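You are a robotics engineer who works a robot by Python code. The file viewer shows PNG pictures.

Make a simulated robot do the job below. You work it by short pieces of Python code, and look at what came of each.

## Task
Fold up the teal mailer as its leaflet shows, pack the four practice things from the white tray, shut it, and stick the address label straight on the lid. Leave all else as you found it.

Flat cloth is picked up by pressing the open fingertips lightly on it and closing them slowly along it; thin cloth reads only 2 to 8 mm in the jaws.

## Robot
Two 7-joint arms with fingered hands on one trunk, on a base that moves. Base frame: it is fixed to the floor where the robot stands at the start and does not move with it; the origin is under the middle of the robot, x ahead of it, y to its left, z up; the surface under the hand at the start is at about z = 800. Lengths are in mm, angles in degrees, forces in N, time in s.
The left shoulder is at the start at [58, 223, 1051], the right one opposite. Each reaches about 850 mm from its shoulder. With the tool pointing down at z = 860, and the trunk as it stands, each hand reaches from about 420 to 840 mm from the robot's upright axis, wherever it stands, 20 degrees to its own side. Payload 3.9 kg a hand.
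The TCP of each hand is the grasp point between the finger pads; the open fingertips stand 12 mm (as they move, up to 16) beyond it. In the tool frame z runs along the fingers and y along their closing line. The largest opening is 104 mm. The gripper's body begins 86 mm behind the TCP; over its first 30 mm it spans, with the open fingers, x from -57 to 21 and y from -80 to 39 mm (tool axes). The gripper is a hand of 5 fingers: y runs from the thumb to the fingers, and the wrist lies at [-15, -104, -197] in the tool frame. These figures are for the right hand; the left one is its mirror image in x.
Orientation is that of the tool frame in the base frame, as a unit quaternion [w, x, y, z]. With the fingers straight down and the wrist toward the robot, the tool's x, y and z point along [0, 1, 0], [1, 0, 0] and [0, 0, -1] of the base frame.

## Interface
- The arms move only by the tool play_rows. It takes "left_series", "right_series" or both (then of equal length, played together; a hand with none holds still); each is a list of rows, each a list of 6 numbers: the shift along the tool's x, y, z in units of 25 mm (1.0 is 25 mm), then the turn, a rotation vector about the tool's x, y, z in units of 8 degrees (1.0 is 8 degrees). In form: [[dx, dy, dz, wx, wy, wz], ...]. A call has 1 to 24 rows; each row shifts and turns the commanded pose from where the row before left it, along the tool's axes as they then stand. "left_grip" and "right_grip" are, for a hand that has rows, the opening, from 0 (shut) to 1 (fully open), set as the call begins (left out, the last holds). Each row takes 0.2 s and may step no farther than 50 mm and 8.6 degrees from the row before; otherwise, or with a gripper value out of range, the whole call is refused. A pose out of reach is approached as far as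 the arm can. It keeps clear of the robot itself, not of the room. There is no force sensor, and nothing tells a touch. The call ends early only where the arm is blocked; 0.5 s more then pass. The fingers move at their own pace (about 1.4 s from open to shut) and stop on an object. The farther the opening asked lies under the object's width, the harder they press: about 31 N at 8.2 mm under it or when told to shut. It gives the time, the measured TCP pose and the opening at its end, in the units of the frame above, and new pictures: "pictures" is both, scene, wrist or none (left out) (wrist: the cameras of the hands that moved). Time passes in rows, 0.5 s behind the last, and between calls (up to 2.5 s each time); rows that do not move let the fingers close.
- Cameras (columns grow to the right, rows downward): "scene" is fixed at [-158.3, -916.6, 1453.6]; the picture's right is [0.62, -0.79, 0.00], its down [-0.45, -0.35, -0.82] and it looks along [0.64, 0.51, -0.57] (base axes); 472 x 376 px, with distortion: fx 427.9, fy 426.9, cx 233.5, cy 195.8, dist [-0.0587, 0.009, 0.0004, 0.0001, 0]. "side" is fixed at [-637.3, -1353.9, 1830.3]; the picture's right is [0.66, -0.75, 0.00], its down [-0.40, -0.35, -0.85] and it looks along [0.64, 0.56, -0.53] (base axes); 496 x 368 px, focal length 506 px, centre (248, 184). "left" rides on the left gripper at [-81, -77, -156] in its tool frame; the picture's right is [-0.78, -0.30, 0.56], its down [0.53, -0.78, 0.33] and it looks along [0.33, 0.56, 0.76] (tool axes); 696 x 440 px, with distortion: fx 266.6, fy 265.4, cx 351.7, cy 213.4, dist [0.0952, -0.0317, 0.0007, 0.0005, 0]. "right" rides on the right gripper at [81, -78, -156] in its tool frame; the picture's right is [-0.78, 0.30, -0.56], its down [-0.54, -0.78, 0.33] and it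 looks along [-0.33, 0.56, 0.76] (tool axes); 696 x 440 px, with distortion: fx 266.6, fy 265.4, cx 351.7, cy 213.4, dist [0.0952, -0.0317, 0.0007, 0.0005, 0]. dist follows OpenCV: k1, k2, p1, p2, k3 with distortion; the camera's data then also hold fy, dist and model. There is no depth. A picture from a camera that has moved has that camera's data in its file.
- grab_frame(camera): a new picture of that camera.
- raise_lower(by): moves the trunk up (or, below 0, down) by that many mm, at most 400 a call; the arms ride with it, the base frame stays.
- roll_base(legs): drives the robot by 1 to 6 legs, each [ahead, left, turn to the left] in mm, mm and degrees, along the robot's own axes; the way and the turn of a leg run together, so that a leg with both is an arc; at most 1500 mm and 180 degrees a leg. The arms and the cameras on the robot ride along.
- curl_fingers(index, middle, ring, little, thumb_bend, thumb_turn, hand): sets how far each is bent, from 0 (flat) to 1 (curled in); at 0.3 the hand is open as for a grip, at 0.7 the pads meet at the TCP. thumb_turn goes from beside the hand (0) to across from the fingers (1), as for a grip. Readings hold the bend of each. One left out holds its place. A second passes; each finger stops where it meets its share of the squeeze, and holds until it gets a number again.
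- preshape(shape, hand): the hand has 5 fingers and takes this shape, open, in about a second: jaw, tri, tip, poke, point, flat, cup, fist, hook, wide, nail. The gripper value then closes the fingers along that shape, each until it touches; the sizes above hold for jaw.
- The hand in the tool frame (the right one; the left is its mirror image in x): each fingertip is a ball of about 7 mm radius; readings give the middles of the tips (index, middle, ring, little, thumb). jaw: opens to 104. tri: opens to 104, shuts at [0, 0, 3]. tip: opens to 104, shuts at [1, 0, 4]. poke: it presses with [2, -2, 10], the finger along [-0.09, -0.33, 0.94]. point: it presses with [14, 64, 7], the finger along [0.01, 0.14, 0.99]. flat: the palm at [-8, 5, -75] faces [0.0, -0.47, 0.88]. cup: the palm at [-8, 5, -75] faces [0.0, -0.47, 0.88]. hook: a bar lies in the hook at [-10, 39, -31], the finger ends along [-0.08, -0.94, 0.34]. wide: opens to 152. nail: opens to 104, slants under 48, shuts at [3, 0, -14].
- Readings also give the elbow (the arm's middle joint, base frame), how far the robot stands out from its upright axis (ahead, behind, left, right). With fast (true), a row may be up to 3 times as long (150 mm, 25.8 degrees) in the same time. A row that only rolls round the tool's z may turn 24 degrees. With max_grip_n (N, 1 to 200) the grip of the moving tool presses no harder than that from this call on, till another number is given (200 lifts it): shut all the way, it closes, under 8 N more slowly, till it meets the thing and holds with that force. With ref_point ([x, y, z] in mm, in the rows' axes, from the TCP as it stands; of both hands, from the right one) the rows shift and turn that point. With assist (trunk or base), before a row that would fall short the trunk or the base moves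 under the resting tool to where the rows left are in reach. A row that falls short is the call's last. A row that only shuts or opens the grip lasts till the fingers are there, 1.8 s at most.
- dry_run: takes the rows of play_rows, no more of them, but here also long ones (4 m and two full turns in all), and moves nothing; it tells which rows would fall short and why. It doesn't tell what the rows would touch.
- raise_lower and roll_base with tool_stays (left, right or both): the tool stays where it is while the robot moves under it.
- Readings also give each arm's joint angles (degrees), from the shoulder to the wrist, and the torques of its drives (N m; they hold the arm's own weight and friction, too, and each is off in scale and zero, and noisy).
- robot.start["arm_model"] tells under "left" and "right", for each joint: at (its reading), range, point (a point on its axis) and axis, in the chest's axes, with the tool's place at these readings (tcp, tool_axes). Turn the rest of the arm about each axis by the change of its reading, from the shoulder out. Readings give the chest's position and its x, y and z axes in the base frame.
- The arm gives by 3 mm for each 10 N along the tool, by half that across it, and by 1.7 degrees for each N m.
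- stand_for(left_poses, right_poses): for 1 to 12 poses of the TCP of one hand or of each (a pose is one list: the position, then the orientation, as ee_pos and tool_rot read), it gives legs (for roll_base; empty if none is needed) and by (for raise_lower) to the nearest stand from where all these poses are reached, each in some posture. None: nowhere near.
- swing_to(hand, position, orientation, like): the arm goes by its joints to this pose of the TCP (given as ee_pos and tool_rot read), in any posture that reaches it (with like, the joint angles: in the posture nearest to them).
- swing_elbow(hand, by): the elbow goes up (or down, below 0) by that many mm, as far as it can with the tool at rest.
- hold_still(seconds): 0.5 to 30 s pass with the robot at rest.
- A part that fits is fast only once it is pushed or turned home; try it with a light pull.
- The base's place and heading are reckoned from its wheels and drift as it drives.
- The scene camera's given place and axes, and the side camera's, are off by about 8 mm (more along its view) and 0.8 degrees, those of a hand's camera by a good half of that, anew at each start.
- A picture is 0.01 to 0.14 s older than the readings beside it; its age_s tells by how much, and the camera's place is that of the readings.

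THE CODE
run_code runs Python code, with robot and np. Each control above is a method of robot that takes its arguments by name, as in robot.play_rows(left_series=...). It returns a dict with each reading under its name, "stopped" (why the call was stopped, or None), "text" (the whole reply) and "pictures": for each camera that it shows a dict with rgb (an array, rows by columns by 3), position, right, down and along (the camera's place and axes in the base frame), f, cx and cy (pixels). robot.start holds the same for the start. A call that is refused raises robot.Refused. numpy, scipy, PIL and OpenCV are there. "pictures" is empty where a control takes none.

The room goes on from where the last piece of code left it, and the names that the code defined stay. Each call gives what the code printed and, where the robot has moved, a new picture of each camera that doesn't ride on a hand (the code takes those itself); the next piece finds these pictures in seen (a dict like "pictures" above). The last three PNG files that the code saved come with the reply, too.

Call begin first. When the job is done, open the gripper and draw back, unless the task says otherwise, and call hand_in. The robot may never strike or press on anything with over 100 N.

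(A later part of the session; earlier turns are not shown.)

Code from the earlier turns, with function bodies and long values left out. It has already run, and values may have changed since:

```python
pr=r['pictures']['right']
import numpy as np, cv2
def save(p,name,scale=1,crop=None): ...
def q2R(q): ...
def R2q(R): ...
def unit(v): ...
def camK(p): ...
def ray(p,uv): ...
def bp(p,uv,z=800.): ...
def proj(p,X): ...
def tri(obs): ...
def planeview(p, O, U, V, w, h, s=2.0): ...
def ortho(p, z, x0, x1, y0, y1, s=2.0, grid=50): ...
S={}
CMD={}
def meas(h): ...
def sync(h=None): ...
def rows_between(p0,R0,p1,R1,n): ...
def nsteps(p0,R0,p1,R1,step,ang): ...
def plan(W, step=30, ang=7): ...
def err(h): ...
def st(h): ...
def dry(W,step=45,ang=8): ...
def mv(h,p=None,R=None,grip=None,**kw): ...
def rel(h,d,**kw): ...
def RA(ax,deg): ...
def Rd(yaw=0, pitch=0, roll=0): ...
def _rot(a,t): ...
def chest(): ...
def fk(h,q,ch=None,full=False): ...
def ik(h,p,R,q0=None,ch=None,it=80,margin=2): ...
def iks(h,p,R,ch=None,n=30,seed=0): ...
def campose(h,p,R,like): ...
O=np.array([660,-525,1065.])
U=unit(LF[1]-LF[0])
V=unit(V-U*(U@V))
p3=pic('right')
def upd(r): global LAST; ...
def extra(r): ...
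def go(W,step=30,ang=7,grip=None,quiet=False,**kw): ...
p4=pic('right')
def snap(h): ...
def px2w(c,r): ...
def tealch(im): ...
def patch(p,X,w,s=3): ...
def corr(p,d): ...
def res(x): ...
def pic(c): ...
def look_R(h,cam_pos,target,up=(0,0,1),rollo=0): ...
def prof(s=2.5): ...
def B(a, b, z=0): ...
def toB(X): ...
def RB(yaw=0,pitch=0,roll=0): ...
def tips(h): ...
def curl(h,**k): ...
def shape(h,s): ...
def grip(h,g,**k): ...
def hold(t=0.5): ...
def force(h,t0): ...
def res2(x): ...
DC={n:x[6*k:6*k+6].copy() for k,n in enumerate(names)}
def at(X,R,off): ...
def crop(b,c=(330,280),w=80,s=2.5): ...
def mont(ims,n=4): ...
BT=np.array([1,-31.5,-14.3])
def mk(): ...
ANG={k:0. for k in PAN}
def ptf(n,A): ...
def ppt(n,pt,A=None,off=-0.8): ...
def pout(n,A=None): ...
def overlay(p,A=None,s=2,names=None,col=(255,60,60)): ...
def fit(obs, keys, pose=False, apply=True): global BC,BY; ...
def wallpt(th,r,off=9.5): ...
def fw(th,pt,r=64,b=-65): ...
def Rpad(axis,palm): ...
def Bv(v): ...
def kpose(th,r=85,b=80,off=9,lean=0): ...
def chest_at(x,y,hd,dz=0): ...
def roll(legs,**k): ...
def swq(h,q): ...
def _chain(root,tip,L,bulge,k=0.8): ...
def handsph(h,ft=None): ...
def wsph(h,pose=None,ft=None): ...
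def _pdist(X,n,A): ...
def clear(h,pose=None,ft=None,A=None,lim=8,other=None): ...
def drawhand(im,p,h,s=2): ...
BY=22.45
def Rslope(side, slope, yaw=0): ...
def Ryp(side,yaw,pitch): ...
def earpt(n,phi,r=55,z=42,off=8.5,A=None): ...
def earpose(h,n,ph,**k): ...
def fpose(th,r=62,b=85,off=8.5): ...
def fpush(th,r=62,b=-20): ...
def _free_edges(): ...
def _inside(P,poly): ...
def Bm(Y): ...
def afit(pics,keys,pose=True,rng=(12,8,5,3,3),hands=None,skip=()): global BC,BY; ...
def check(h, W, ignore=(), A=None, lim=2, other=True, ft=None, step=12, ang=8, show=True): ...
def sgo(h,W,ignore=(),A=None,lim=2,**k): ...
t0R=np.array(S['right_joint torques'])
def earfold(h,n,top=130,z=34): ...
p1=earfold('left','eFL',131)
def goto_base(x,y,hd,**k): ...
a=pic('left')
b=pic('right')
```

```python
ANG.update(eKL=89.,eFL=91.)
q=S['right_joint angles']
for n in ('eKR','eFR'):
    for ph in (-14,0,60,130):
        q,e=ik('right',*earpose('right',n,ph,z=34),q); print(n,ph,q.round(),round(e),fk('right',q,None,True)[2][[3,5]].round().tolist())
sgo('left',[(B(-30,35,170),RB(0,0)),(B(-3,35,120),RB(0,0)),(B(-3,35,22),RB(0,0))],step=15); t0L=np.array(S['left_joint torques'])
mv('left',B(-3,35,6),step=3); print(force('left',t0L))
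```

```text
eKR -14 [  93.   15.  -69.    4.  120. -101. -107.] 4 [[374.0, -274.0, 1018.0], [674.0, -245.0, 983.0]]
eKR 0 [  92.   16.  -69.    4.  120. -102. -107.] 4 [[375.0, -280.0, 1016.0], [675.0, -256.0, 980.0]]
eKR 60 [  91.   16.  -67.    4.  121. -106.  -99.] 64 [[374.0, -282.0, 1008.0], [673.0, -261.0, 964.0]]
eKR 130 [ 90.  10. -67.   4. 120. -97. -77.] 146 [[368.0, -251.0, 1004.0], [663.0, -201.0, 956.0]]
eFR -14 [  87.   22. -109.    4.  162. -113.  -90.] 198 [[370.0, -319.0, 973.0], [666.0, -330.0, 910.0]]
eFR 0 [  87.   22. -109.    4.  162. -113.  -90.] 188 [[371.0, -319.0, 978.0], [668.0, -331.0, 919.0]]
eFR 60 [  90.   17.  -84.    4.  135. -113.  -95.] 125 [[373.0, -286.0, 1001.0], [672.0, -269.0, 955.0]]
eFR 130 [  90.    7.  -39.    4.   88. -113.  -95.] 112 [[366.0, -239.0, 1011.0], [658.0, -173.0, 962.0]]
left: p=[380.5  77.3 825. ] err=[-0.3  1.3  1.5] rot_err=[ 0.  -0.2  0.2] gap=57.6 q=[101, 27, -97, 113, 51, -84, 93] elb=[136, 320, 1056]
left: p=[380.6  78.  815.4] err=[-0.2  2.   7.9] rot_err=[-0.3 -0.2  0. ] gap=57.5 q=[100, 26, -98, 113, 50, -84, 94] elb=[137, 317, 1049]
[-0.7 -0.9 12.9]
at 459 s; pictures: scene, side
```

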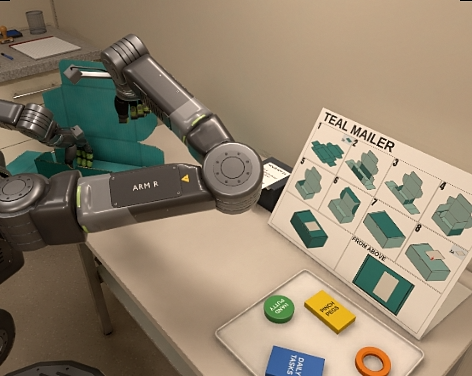

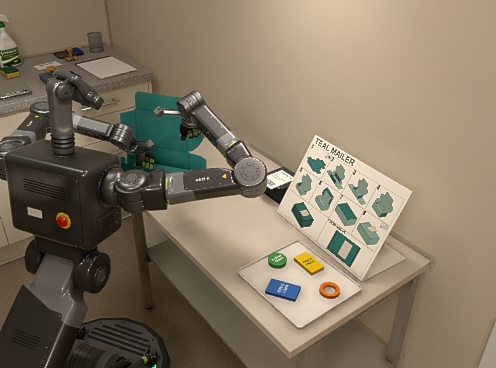

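```python
mv('left',B(-3,35,24),step=5)
mv('right',(330,-260,1020),Rd(60,0))
roll([[0,0,11]],tool_stays='left'); st('left')
def earpose(h,n,ph,**k):
    yw,pt=(np.interp(ph,[0,60,135],[88,80,55]),15) if n[1]=='K' else (np.interp(ph,[0,60,135],[65,80,88]),10)
    return at(B(*earpt(n,ph,**k)),Ryp(h,yw,pt),S[h+'_fingertips'][0])
for n in ('eKR','eFR'):
    for ph in (-14,0,60,130):
        q,e=ik('right',*earpose('right',n,ph,z=34)); print(n,ph,q.round(),round(e),fk('right',q,None,True)[2][[3,5]].round().tolist(),clear('right',earpose('right',n,ph,z=34),A={n:max(ph,0)},lim=4))
w0=earpose('right','eKR',-14,z=34); print(dry({'right':[(w0[0]+Bv([0,-45,60]),w0[1]),(w0[0]+Bv([0,-27,0]),w0[1]),w0]}))
a=pic('left'); b=pic('right'); afit([a,b],['F','K','lid']); save(overlay(b,s=1.5),'r.png')
```

```text
left: p=[379.9  77.3 824.6] err=[-0.9  1.3 -0.9] rot_err=[-0.  -0.3  0.2] gap=55.9 q=[101, 27, -96, 113, 51, -85, 93] elb=[135, 320, 1055]
right: p=[ 329.4 -258.  1019.5] err=[-0.6  2.  -0.5] rot_err=[0.1 0.2 0.2] gap=0.3 q=[108, 83, -58, 132, 110, -82, 16] elb=[216, -610, 1070]
roll None {} [-77.0, -137.8, 31.2]
left: p=[381.1  76.8 825.2] err=[0. 0. 0.] rot_err=[0. 0. 0.] gap=56.3 q=[101, 13, -96, 103, 53, -80, 87] elb=[105, 300, 1056]
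eKR -14 [ 83.  53. -72.  56. 131. -80. -84.] 0 [[390.0, -406.0, 994.0], [656.0, -262.0, 981.0]] 
eKR 0 [ 83.  56. -73.  60. 132. -78. -83.] 0 [[384.0, -423.0, 996.0], [646.0, -271.0, 982.0]] eKR:index2:-2 eKR:index3:-1 eKR:index1:-1
eKR 60 [ 80.  71. -76.  88. 132. -60. -70.] 0 [[345.0, -494.0, 1012.0], [563.0, -284.0, 987.0]] eKR:index3:0
eKR 130 [ 80.  76. -79. 115.  95. -33. -17.] 0 [[328.0, -516.0, 1019.0], [449.0, -240.0, 987.0]] eKR:index3:0
eFR -14 [ 86. 100. -88. 128. 117. -40. -46.] 0 [[222.0, -595.0, 1059.0], [390.0, -350.0, 1000.0]] 
eFR 0 [ 86.  99. -87. 125. 118. -41. -47.] 0 [[231.0, -591.0, 1057.0], [404.0, -348.0, 1001.0]] eFR:index3:0 eFR:index2:2
eFR 60 [ 82.  81. -79. 106. 126. -56. -61.] 0 [[309.0, -536.0, 1031.0], [495.0, -298.0, 1003.0]] eFR:index3:0
eFR 130 [ 81.  70. -75. 104. 121. -58. -58.] 0 [[348.0, -490.0, 1012.0], [498.0, -227.0, 1003.0]] eFR:index3:0
every row is in reach
right fingertips at the last pose, as now bent (base frame): [[556.0, -74.0, 834.0], [606.0, -144.0, 872.0], [623.0, -142.0, 875.0], [634.0, -139.0, 880.0], [565.0, -111.0, 852.0]]
{'F': 87.7, 'K': 87.1, 'lid': -3.2} [396.2  45.9] 22.64 med 0.48 n 248
at 464 s; pictures: scene, side, r.png
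```

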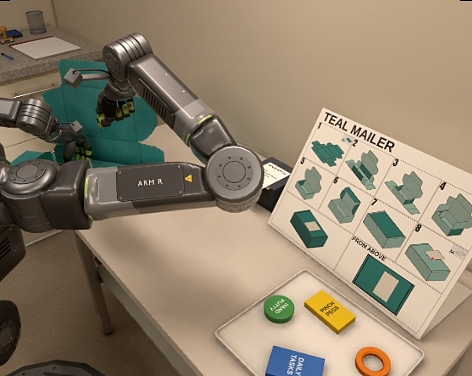

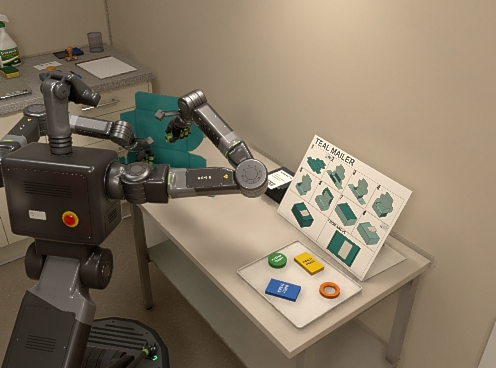

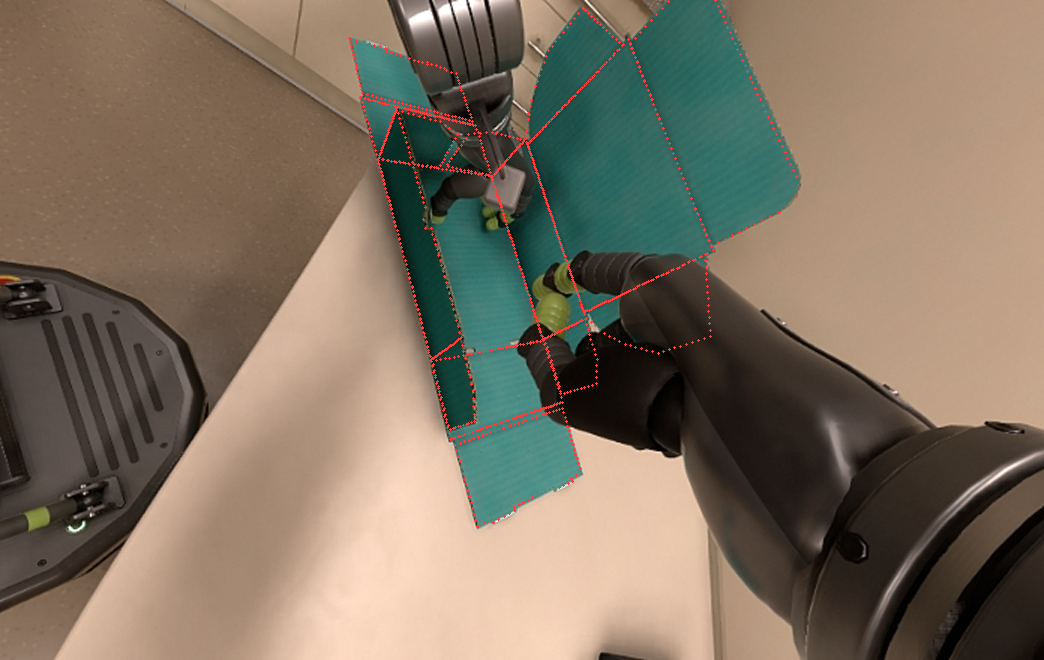

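```python
ANG.update(K=85.8,lid=0.)
mv('left',B(-3,35,6),step=4); print(force('left',t0L))
sgo('right',[(B(0,-250,160),Ryp('right',80,15))],quiet=True)
p1=earfold('right','eKR',131)
a=pic('left'); b=pic('right'); afit([a,b],['F','K','lid','eKR']); i1=overlay(b,s=1.3)
sgo('right',[(CMD['right'][0]+Bv([-20,-30,45]),CMD['right'][1])],quiet=True)
p1=earfold('right','eFR',131)
a=pic('left'); b=pic('right'); afit([a,b],['F','K','lid','eKR','eFR'])
save(np.hstack([i1,overlay(b,s=1.3)]),'a.png')
```

```text
left: p=[381.4  77.  815.8] err=[ 1.5 -0.   8.3] rot_err=[ 0.1 -0.5  0. ] gap=57.1 q=[100, 13, -97, 103, 51, -80, 87] elb=[107, 298, 1046]
[ 1.4  0.1 10.9]
right: p=[462.7 -87.6 822.9] err=[ 1.5 -1.7 -0.1] rot_err=[0.  0.2 0.1] gap=0.3 q=[80, 76, -79, 116, 94, -34, -15] elb=[332, -517, 1016]
{'F': 88.4, 'K': 84.9, 'lid': 1.7, 'eKR': 90.9} [395.5  43.2] 22.65 med 0.52 n 172
right: p=[ 437.8 -104.4  826. ] err=[ 2.  -1.9  1.2] rot_err=[ 0.1  0.  -0.2] gap=0.2 q=[80, 70, -74, 104, 121, -58, -57] elb=[349, -489, 1009]
{'F': 88.4, 'K': 85.4, 'lid': 0.8, 'eKR': 90.7, 'eFR': 90.5} [396.4  43.5] 22.5 med 0.49 n 268
at 502 s; pictures: scene, side, a.png
```

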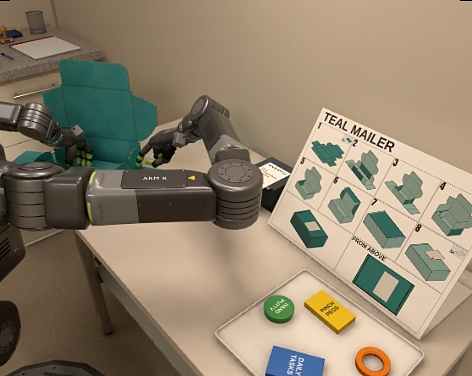

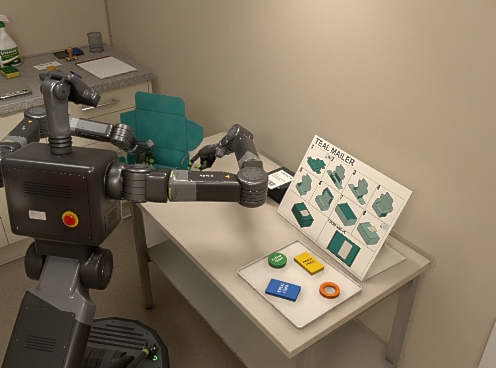

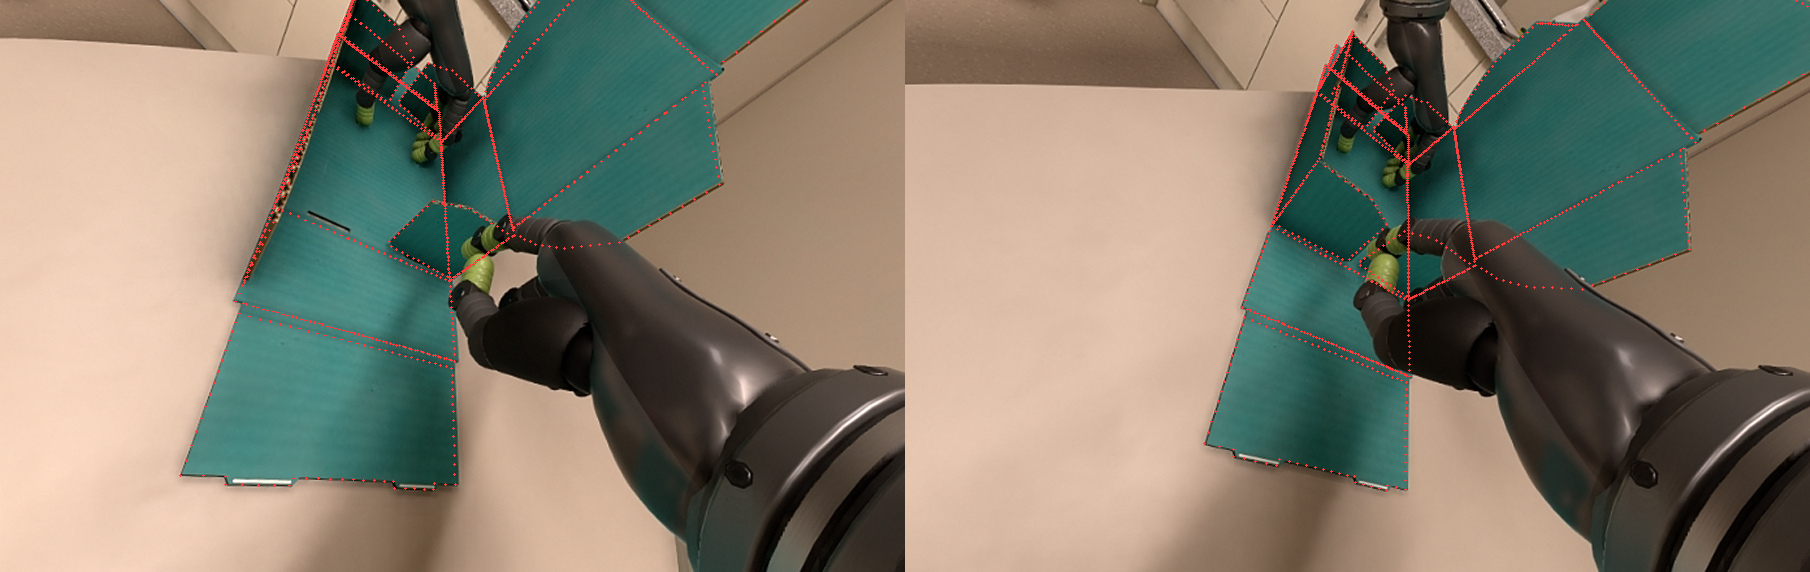

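```python
c3,c4,cr=corr(p3,DC['right']),corr(p4,DC['right']),corr(pr,DC['right'])
h2=lambda u:(np.array(u)-0.5)/2; h15=lambda u:(np.array(u)-0.25)/1.5
LB=[]
for u3,u4,ur in zip([(265,51),(365,133),(231,179),(97,78)],[(595,267),(677,347),(577,457),(471,364)],[(526,167),(567,209),(527,258),(478,209)]):
    X,e=tri([(c3,h2(u3)),(c4,h2(u4)),(cr,h15(ur))]); LB.append(X); print(X,np.round(e,1))
LB=np.array(LB); print([np.linalg.norm(LB[i]-LB[i-1]).round(1) for i in range(4)])
print(tri([(c4,h2((592,231))),(cr,h15((521,149)))]),tri([(c4,h2((706,350))),(cr,h15((579,215)))]))
print(bp(c4,h2([(457,357),(587,472)]),799.8))
_clear0=clear
def clear(h,pose=None,ft=None,A=None,lim=8,other=None):
    s=_clear0(h,pose,ft,A,lim,other); o,lab=wsph(h,pose,ft)
    Y=(o[:,:3]-[628,-420,800])@RA([0,0,1],-11); d=np.linalg.norm(np.maximum(abs(Y-[-8,0,0])-[66,60,LB[:,2].max()-798],0),axis=1)-o[:,3]
    if d.min()<15: s+=f' dispenser:{lab[d.argmin()]}:{d.min():.0f}'
    n=np.cross(U,V); Y=(o[:,:3]-O)@np.array([U,V,n]).T; d=np.linalg.norm(np.maximum(abs(Y-[205,150,0])-[215,155,3],0),axis=1)-o[:,3]
    if d.min()<15: s+=f' leaflet:{lab[d.argmin()]}:{d.min():.0f}'
    return s
sgo('right',[(B(0,-250,130),RB(88,5))],quiet=True)
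shape('right','nail'); grip('right',0.45,max_grip_n=30); curl('right',index=0.95); hold(1); print(S['right_fingertips'])
for pt,z,b_ in [(0,8,-300),(15,15,-285),(25,30,-280),(25,60,-255)]:
    w=at(B(0,b_,z),RB(88,pt),BT); print(pt,clear('right',w),ik('right',*w))
```

```text
[ 657.7 -389.7  879.6] [0.7 0.5 1. ]
[ 641.6 -463.4  882.9] [1.9 0.5 2.1]
[ 532.4 -440.4  878.9] [0.5 0.8 0.4]
[ 548.3 -365.2  877.7] [1.2 1.4 1.3]
[np.float64(112.1), np.float64(75.4), np.float64(111.7), np.float64(76.8)]
(array([ 691.4, -374.8,  871.1]), [0.9204149534780166, 0.9204149534780415]) (array([ 665.1, -488.1,  873. ]), [0.048707836790611025, 0.04870783679032301])
[[ 587.7 -352.   799.8]
 [ 563.6 -467.4  799.8]]
[[5.7, -12.7, -48.8], [-8.7, -3.3, -46.7], [-25.6, -7.4, -55.7], [-36.1, -8.6, -61.9], [1.1, -30.8, -13.5]]
0 table:thumb3:0 (array([ 80.5,  74.1, -75.5,  91.5, 119.2, -70.5, -69.8]), 0.004008030956255704)
15 IR:thumb3:6 table:thumb2:6 (array([ 76.1,  75.5, -73.3,  87.9, 136. , -68.3, -81.2]), 0.02801235522267066)
25  (array([ 73.7,  76.3, -71.9,  85.1, 147.6, -69.7, -88.3]), 0.1515520758545461)
25  (array([ 76.6,  75.8, -70.2,  89.4, 145.4, -68.1, -81.3]), 0.03573722147822573)
at 508 s; pictures: scene, side
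```

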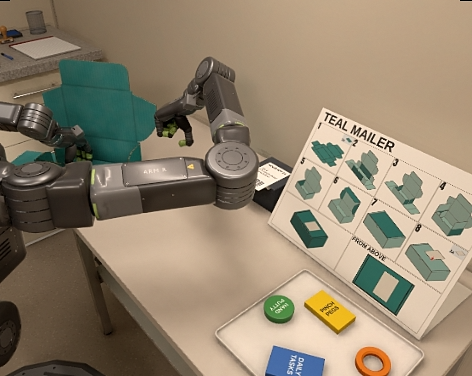

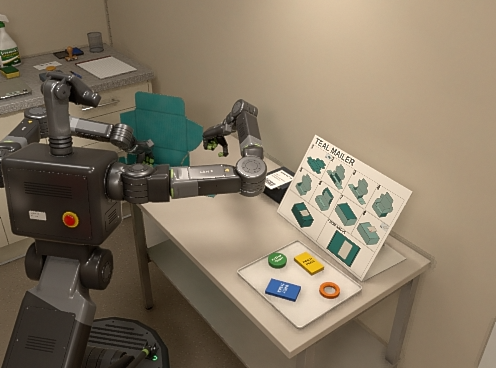

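```python
mv('left',B(-3,35,4),step=2); print(force('left',t0L))
R=RB(90,0)
sgo('right',[at(B(0,-305,50),R,BT),at(B(0,-302,14),R,BT)],step=12); t0=np.array(S['right_joint torques'])
b=pic('right'); afit([b],[],rng=(5,3,3)); R=RB(90,0)
mv('right',*at(B(0,-298,4),R,BT),step=3)
def FB(h,t0): return RA([0,0,1],-BY)@force(h,t0)
ims=[]
for b_ in [-290,-286,-283,-281,-279,-277]:
    mv('right',*at(B(0,b_,4),R,BT),quiet=True,step=3); F=FB('right',t0)
    print(b_,F,toB(tips('right')[4]),S['right_fingertips'][4]); ims.append(crop(pic('right'),s=2))
    if F[1]<-8.5: break
b0=b_
for z,pt in [(8,3),(11,8),(14,13),(18,19),(23,24),(29,27)]:
    b_=b0+85-np.sqrt(85**2-(z-3)**2)
    mv('right',*at(B(0,b_,z),RB(90,pt),BT),quiet=True,step=2,ang=2.5); F=FB('right',t0)
    print(z,F,toB(tips('right')[4]),S['right_fingertips'][4]); b=pic('right'); ims.append(crop(b,s=2))
save(mont(ims,6),'a.png'); save(b,'r.png',1.5)
```

```text
left: p=[381.8  76.6 815.6] err=[ 1.6  1.9 10.1] rot_err=[ 0.  -0.2  0.3] gap=52.1 q=[100, 13, -96, 103, 52, -80, 87] elb=[108, 299, 1046]
[ 0.2  2.6 15.9]
right: p=[ 502.1 -206.3  802.9] err=[ 1.3 -0.3  1.7] rot_err=[ 0.1 -0.4 -0.1] gap=25.4 q=[79, 74, -72, 92, 119, -73, -71] elb=[336, -509, 1015]
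{} [394.4  42.8] 22.38 med 0.5 n 144
right: p=[ 498.  -204.7  793.7] err=[ 1.2 -1.4  2.5] rot_err=[ 0.2 -0.2 -0. ] gap=25.4 q=[78, 74, -73, 92, 118, -72, -71] elb=[337, -510, 1012]
-290 [-0.4 -1.7  2.9] [   0.2 -291.5    4.7] [1.1, -30.8, -13.5]
-286 [-0.3 -2.2  3.1] [  -0.3 -288.9    6.8] [0.6, -31.9, -14.4]
-283 [-0.4 -5.1  3.6] [   1.1 -286.6    7. ] [0.6, -31.9, -14.4]
-281 [-0.7 -7.9  5.6] [   0.9 -285.     7.6] [1.2, -32.9, -14.3]
-279 [ 0.5 -9.7  5.4] [  -1.  -286.9    7. ] [1.4, -34.3, -13.8]
8 [ 0.5 -8.7 -0.2] [   0.9 -286.6    5.6] [0.5, -35.0, -12.4]
11 [ 1.1 -9.9 -0.6] [   0.6 -286.9    8.9] [0.5, -35.0, -12.4]
14 [  0.7 -10.   -1.1] [   0.8 -285.6   11.5] [0.5, -35.0, -12.4]
18 [ 1.3 -9.9 -1.5] [   0.9 -286.7   15.6] [0.5, -35.0, -12.4]
23 [ 2.  -9.1 -1.2] [   0.4 -285.2   21.2] [0.5, -35.0, -12.4]
29 [ 1.7 -9.  -0.3] [   0.4 -283.1   28.4] [1.4, -34.9, -13.9]
at 523 s; pictures: scene, side, a.png, r.png
```

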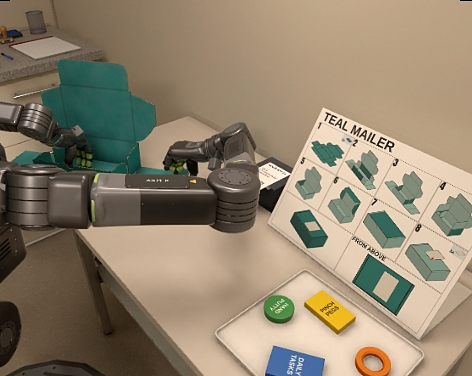

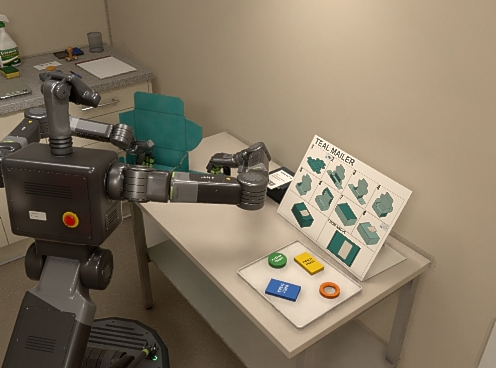

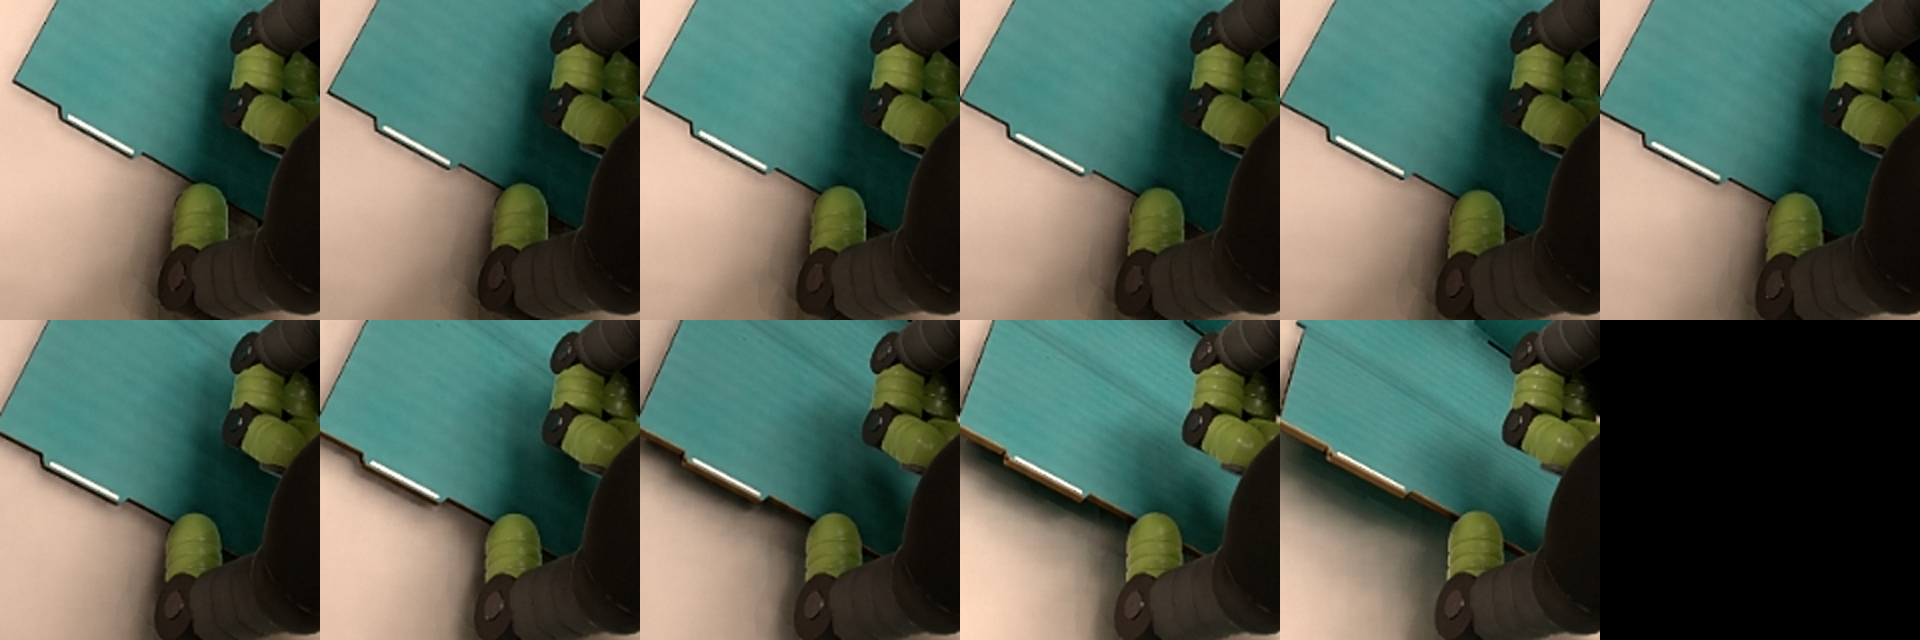

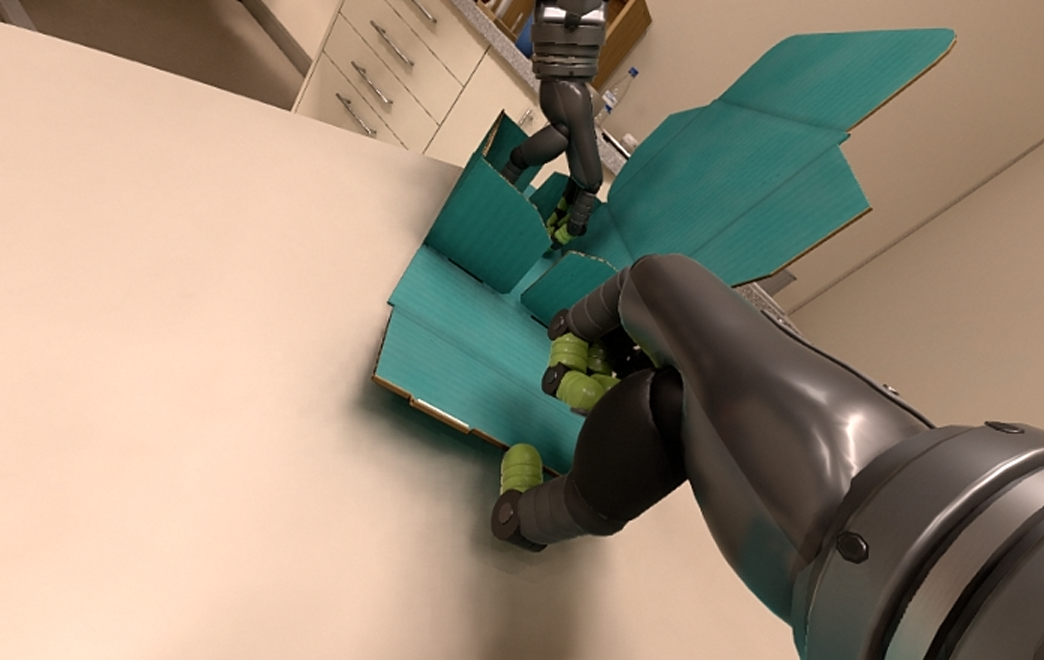

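```python
ims=[]
for th in [25,31,37,43,49,55,61]:
    t=np.radians(th); w=at(B(0,-203-71*np.cos(t)-4.8,71*np.sin(t)+5),RB(90,min(33,27+(th-19)*0.5)),BT)
    c=clear('right',w,A={'PR':th/2,'IR':th/2})
    if 'dispenser' in c or 'leaflet' in c: print(c)
    mv('right',*w,quiet=True,step=2.5); F=FB('right',t0)
    print(th,'rad %.1f tan %.1f'%(-F[1]*np.cos(t)+F[2]*np.sin(t),-F[1]*np.sin(t)-F[2]*np.cos(t)),toB(tips('right')[4]))
    b=pic('right'); ims.append(crop(b,s=2))
    if np.linalg.norm(F)<3: break
save(mont(ims,4),'a.png'); save(b,'r.png',2)
```

```text
25 rad 10.3 tan 3.7 [  -1.  -280.2   36.2]
31 rad 10.3 tan 3.4 [   0.7 -275.9   44.9]
37 rad 9.7 tan 3.2 [  -0.2 -271.2   50.8]
43 rad 9.0 tan 2.8 [  -0.1 -265.5   58.5]
49 rad 8.7 tan 2.5 [   0.6 -260.4   63.3]
55 rad 7.9 tan 2.5 [  -0.2 -254.3   69.3]
61 rad 8.2 tan 2.3 [  -0.6 -247.8   73.7]
at 530 s; pictures: scene, side, a.png, r.png
```

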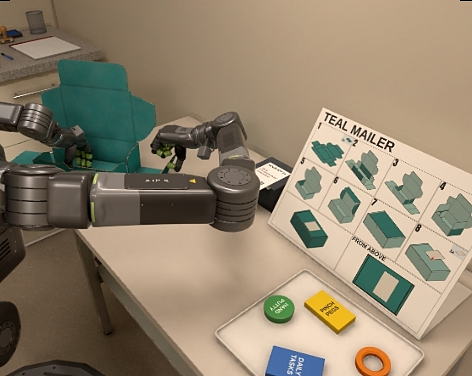

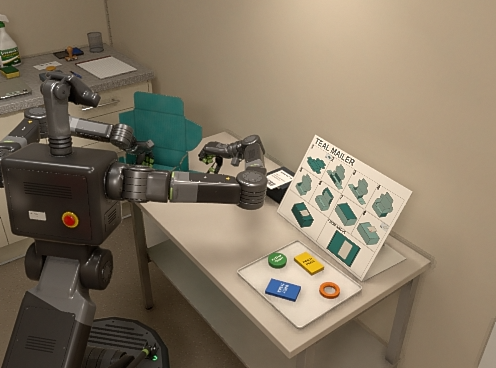

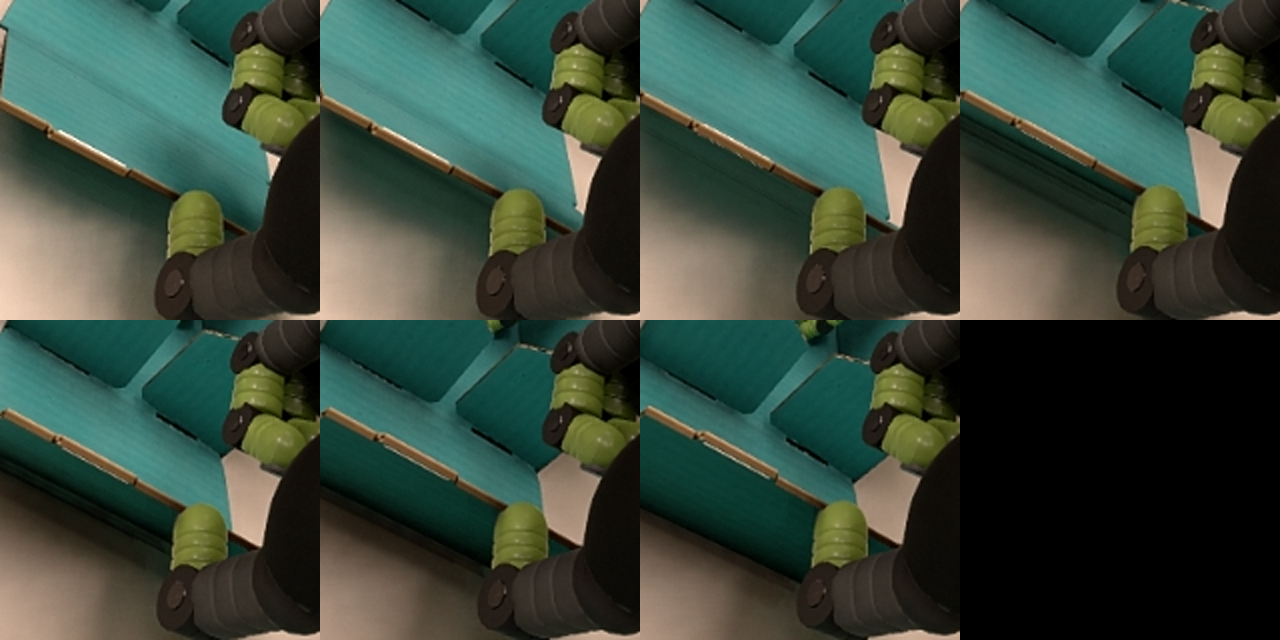

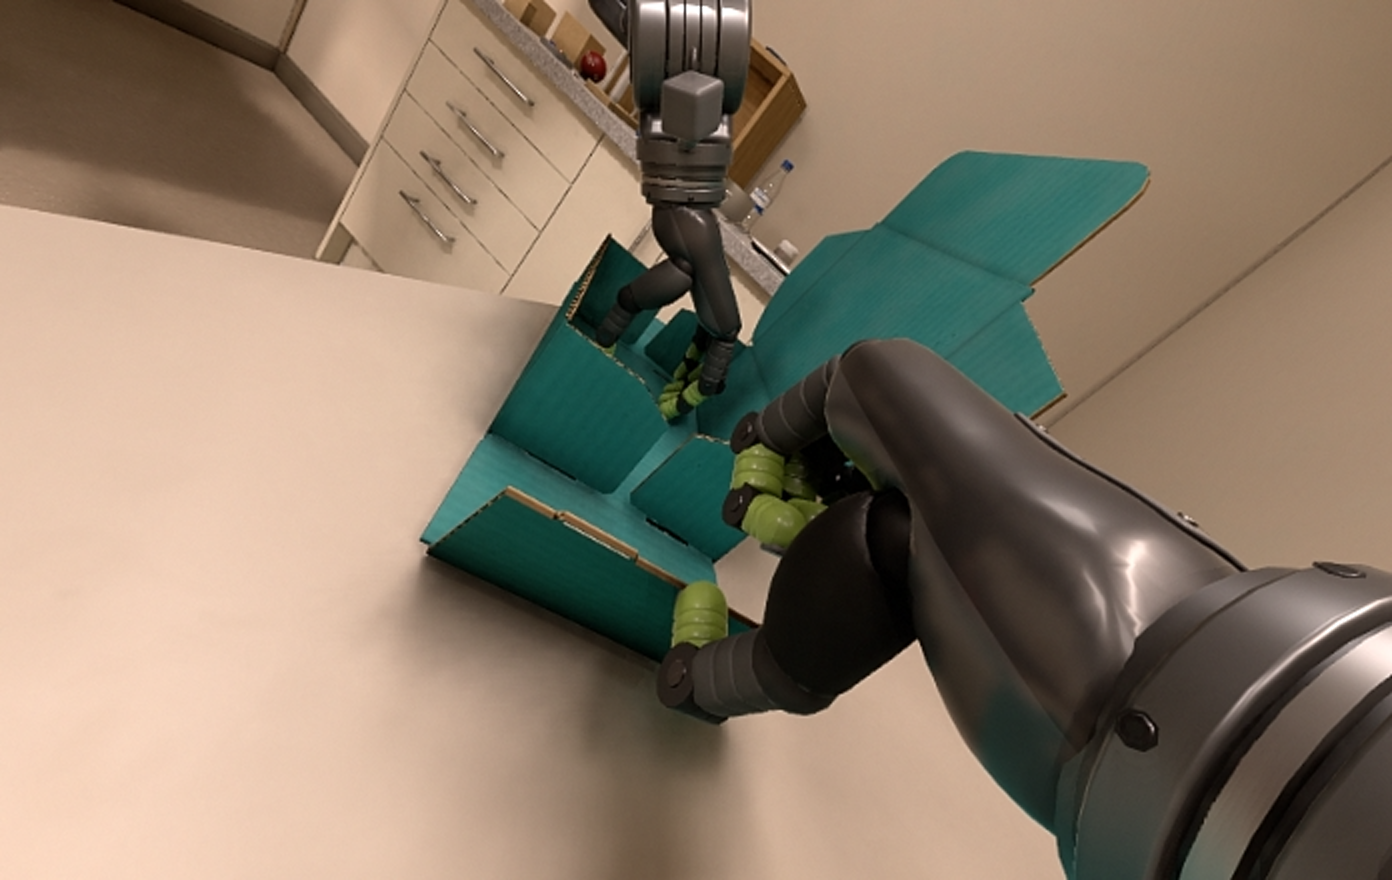

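```python
def tp(th,r=71,pt=33):
    t=np.radians(th); return at(B(0,-203-r*np.cos(t)-4.8,r*np.sin(t)+5),RB(90,pt),BT)
for th in [67,73,79]:
    mv('right',*tp(th),quiet=True,step=2.5); F=FB('right',t0); print(th,F,toB(tips('right')[4]))
go({'right':[tp(70,73),tp(55,76),tp(40,80,28),tp(28,88,22),tp(25,105,18)]},step=5)
rel('right',(0,0,40),step=10)
ANG.update(PR=15.,IR=15.)
a=pic('left'); b=pic('right'); afit([b],['SR','PR','IR'],rng=(20,12,8,5,3)); save(overlay(b),'r.png')
```

```text
67 [ 0.  -4.9  5.4] [   0.6 -237.9   76.3]
73 [ 0.5 -2.9  5.4] [  -0.5 -230.    79.3]
79 [ 0.1 -2.7  5.1] [   0.5 -223.4   81.2]
right: p=[ 497.9 -207.   848.4] err=[ 0.3 -1.8  1.4] rot_err=[ 0.   0.1 -0.3] gap=25.5 q=[73, 77, -66, 85, 138, -75, -82] elb=[326, -521, 1017]
right: p=[ 497.8 -206.3  887.8] err=[ 0.2 -1.1  0.8] rot_err=[-0.2 -0.3 -0.4] gap=25.5 q=[77, 77, -63, 86, 137, -79, -76] elb=[321, -520, 1023]
{'SR': 39.1, 'PR': 112.0, 'IR': 242.9} [393.2  45.6] 22.66 med 0.43 n 206
at 538 s; pictures: scene, side, r.png
```

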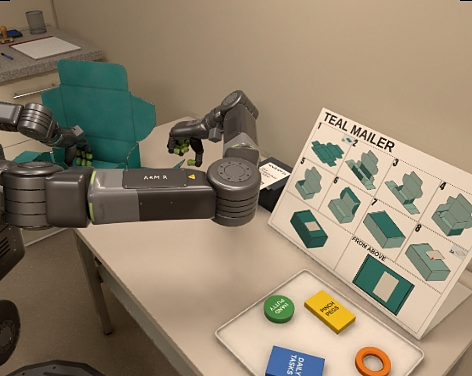

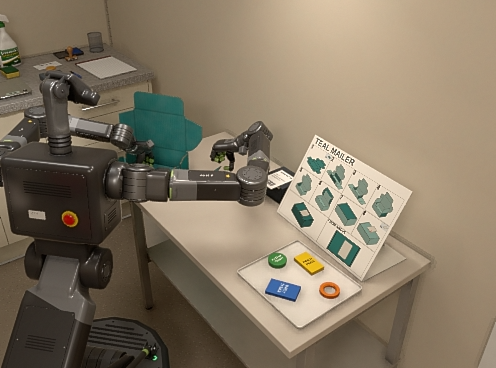

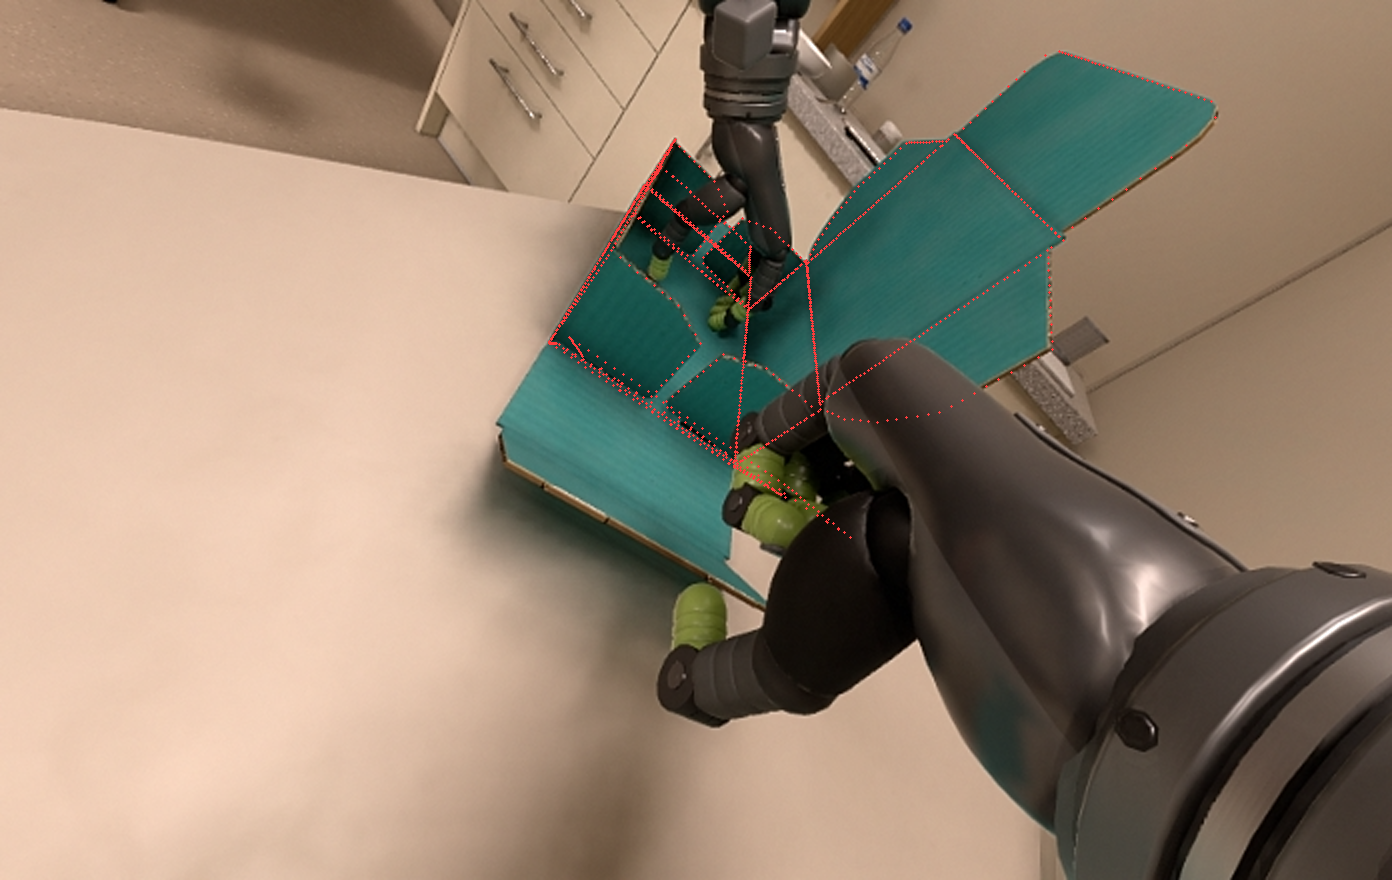

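```python
ANG.update(SR=0.,PR=0.,IR=30.)
fit([(b,'IR',(-70.6,-282),(505,460)),(b,'SR',(-76.5,-199.4),(497,425))],['IR'],apply=True)
be=ANG['IR']; ANG.update(PR=be/2,IR=be/2)
def sidept(s,al,be,r=268,off=9.5,a_=0):
    k='L' if s>0 else 'R'; A={**ANG,'S'+k:al,'P'+k:be/2,'I'+k:be/2}
    return ppt('I'+k,(a_,s*r),A,-0.8-off),{'S'+k:al,'P'+k:be/2,'I'+k:be/2}
W=[at(B(0,-305,26),RB(90,22),BT),at(B(*sidept(-1,0,be,off=13)[0]),RB(90,22),BT)]
sgo('right',W,step=8,ignore=('IR:thumb',),lim=1)
seq=[(0,be,22),(10,be+10,25),(25,be+18,25),(45,be+20,22),(65,be+20,18),(80,be+20,12),(90,be+22,8)]
W=[at(B(*sidept(-1,al,bb)[0]),RB(90,pt),BT) for al,bb,pt in seq]; A=[sidept(-1,al,bb)[1] for al,bb,pt in seq]
sgo('right',W[:4],A=A[:4],ignore=('IR:thumb',),step=5,ang=3); ANG.update(A[3]); print(FB('right',t0))
b=pic('right'); save(overlay(b),'r.png'); save(overlay(pic('left'),s=1.3),'l.png')
```

```text
{'IR': np.float64(43.9)} [393.2  45.6] 22.66 res [ 0.5  0.3  0.1 -0.1]
CONFLICT ['1:IR:middle2:-5', '1:IR:middle3:-5', '0:IR:middle2:-4', '0:IR:middle1:-4', '0:IR:ring1:-3', '1:IR:ring2:-1', '1:IR:index2:1', '1:IR:index3:1']
Traceback (most recent call last):
  File "code68", line 9, in <module>
    sgo('right',W,step=8,ignore=('IR:thumb',),lim=1)
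    ~~~^^^^^^^^^^^^^^^^^^^^^^^^^^^^^^^^^^^^^^^^^^^^^
RuntimeError: conflict
at 538 s; pictures: none, as the robot has not moved
```

```python
W=[at(B(0,-295,42),RB(90,30),BT),at(B(*sidept(-1,0,be,r=270,off=12)[0]),RB(90,30),BT)]
sgo('right',W,step=8,ignore=('IR:thumb',),lim=1)
seq=[(0,be,30),(10,be+8,30),(25,be+14,28),(45,be+16,22),(65,be+16,15),(80,be+16,8),(90,be+18,5)]
W=[at(B(*sidept(-1,al,bb,r=270)[0]),RB(90,pt),BT) for al,bb,pt in seq]; A=[sidept(-1,al,bb)[1] for al,bb,pt in seq]
sgo('right',W[:4],A=A[:4],ignore=('IR:thumb',),step=5,ang=3); ANG.update(A[3]); print(FB('right',t0))
b=pic('right'); save(overlay(b),'r.png')
```

```text
right: p=[ 481.6 -163.1  842.2] err=[ 0.6 -1.  -0.1] rot_err=[-0.1 -0.1 -0.6] gap=25.5 q=[70, 74, -67, 86, 150, -70, -89] elb=[329, -515, 1002]
right: p=[447.9 -79.4 927.1] err=[ 1.4 -0.   0.7] rot_err=[-0.2 -0.2 -0.1] gap=25.3 q=[86, 68, -68, 98, 135, -65, -60] elb=[358, -480, 1020]
[-0.8 -2.2 -0.5]
at 547 s; pictures: scene, side, r.png
```

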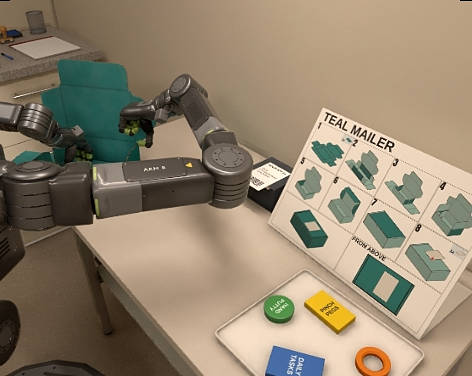

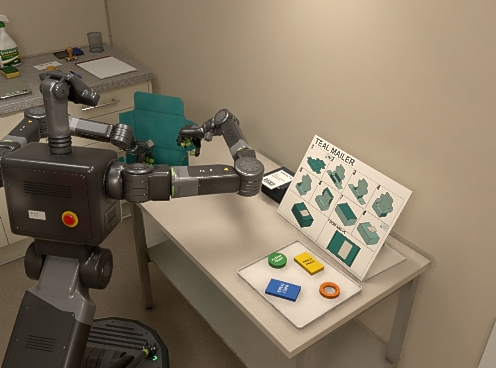

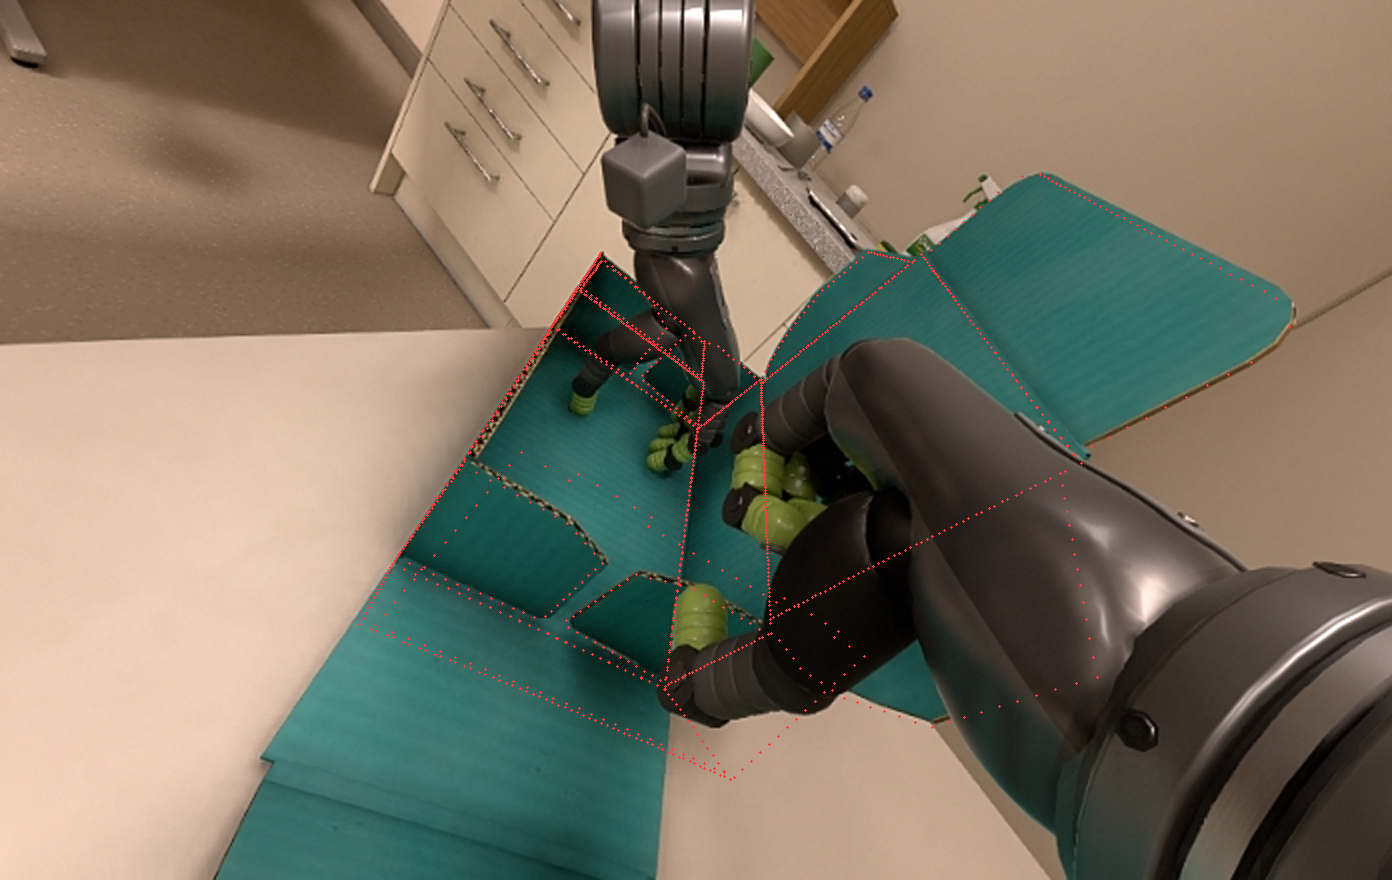

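```python
ANG.update(SR=5.,PR=25.,IR=25.)
sgo('right',[(B(0,-230,150),RB(90,20)),(B(0,-340,120),RB(88,10))],step=15)
shape('right','point'); curl('right',index=0.1); hold(0.5); print(S['right_fingertips'])
b=pic('right'); save(overlay(b),'r.png')
```

```text
right: p=[ 523.7 -270.1  922. ] err=[-0.5 -2.   0.5] rot_err=[ 0.  -0.  -0.2] gap=25.3 q=[89, 79, -67, 79, 132, -90, -74] elb=[323, -525, 1045]
[[8.4, 84.9, -13.5], [-9.9, -7.0, -57.2], [-25.1, -10.2, -63.2], [-37.1, -10.6, -65.6], [17.1, 31.4, -26.2]]
at 554 s; pictures: scene, side, r.png
```

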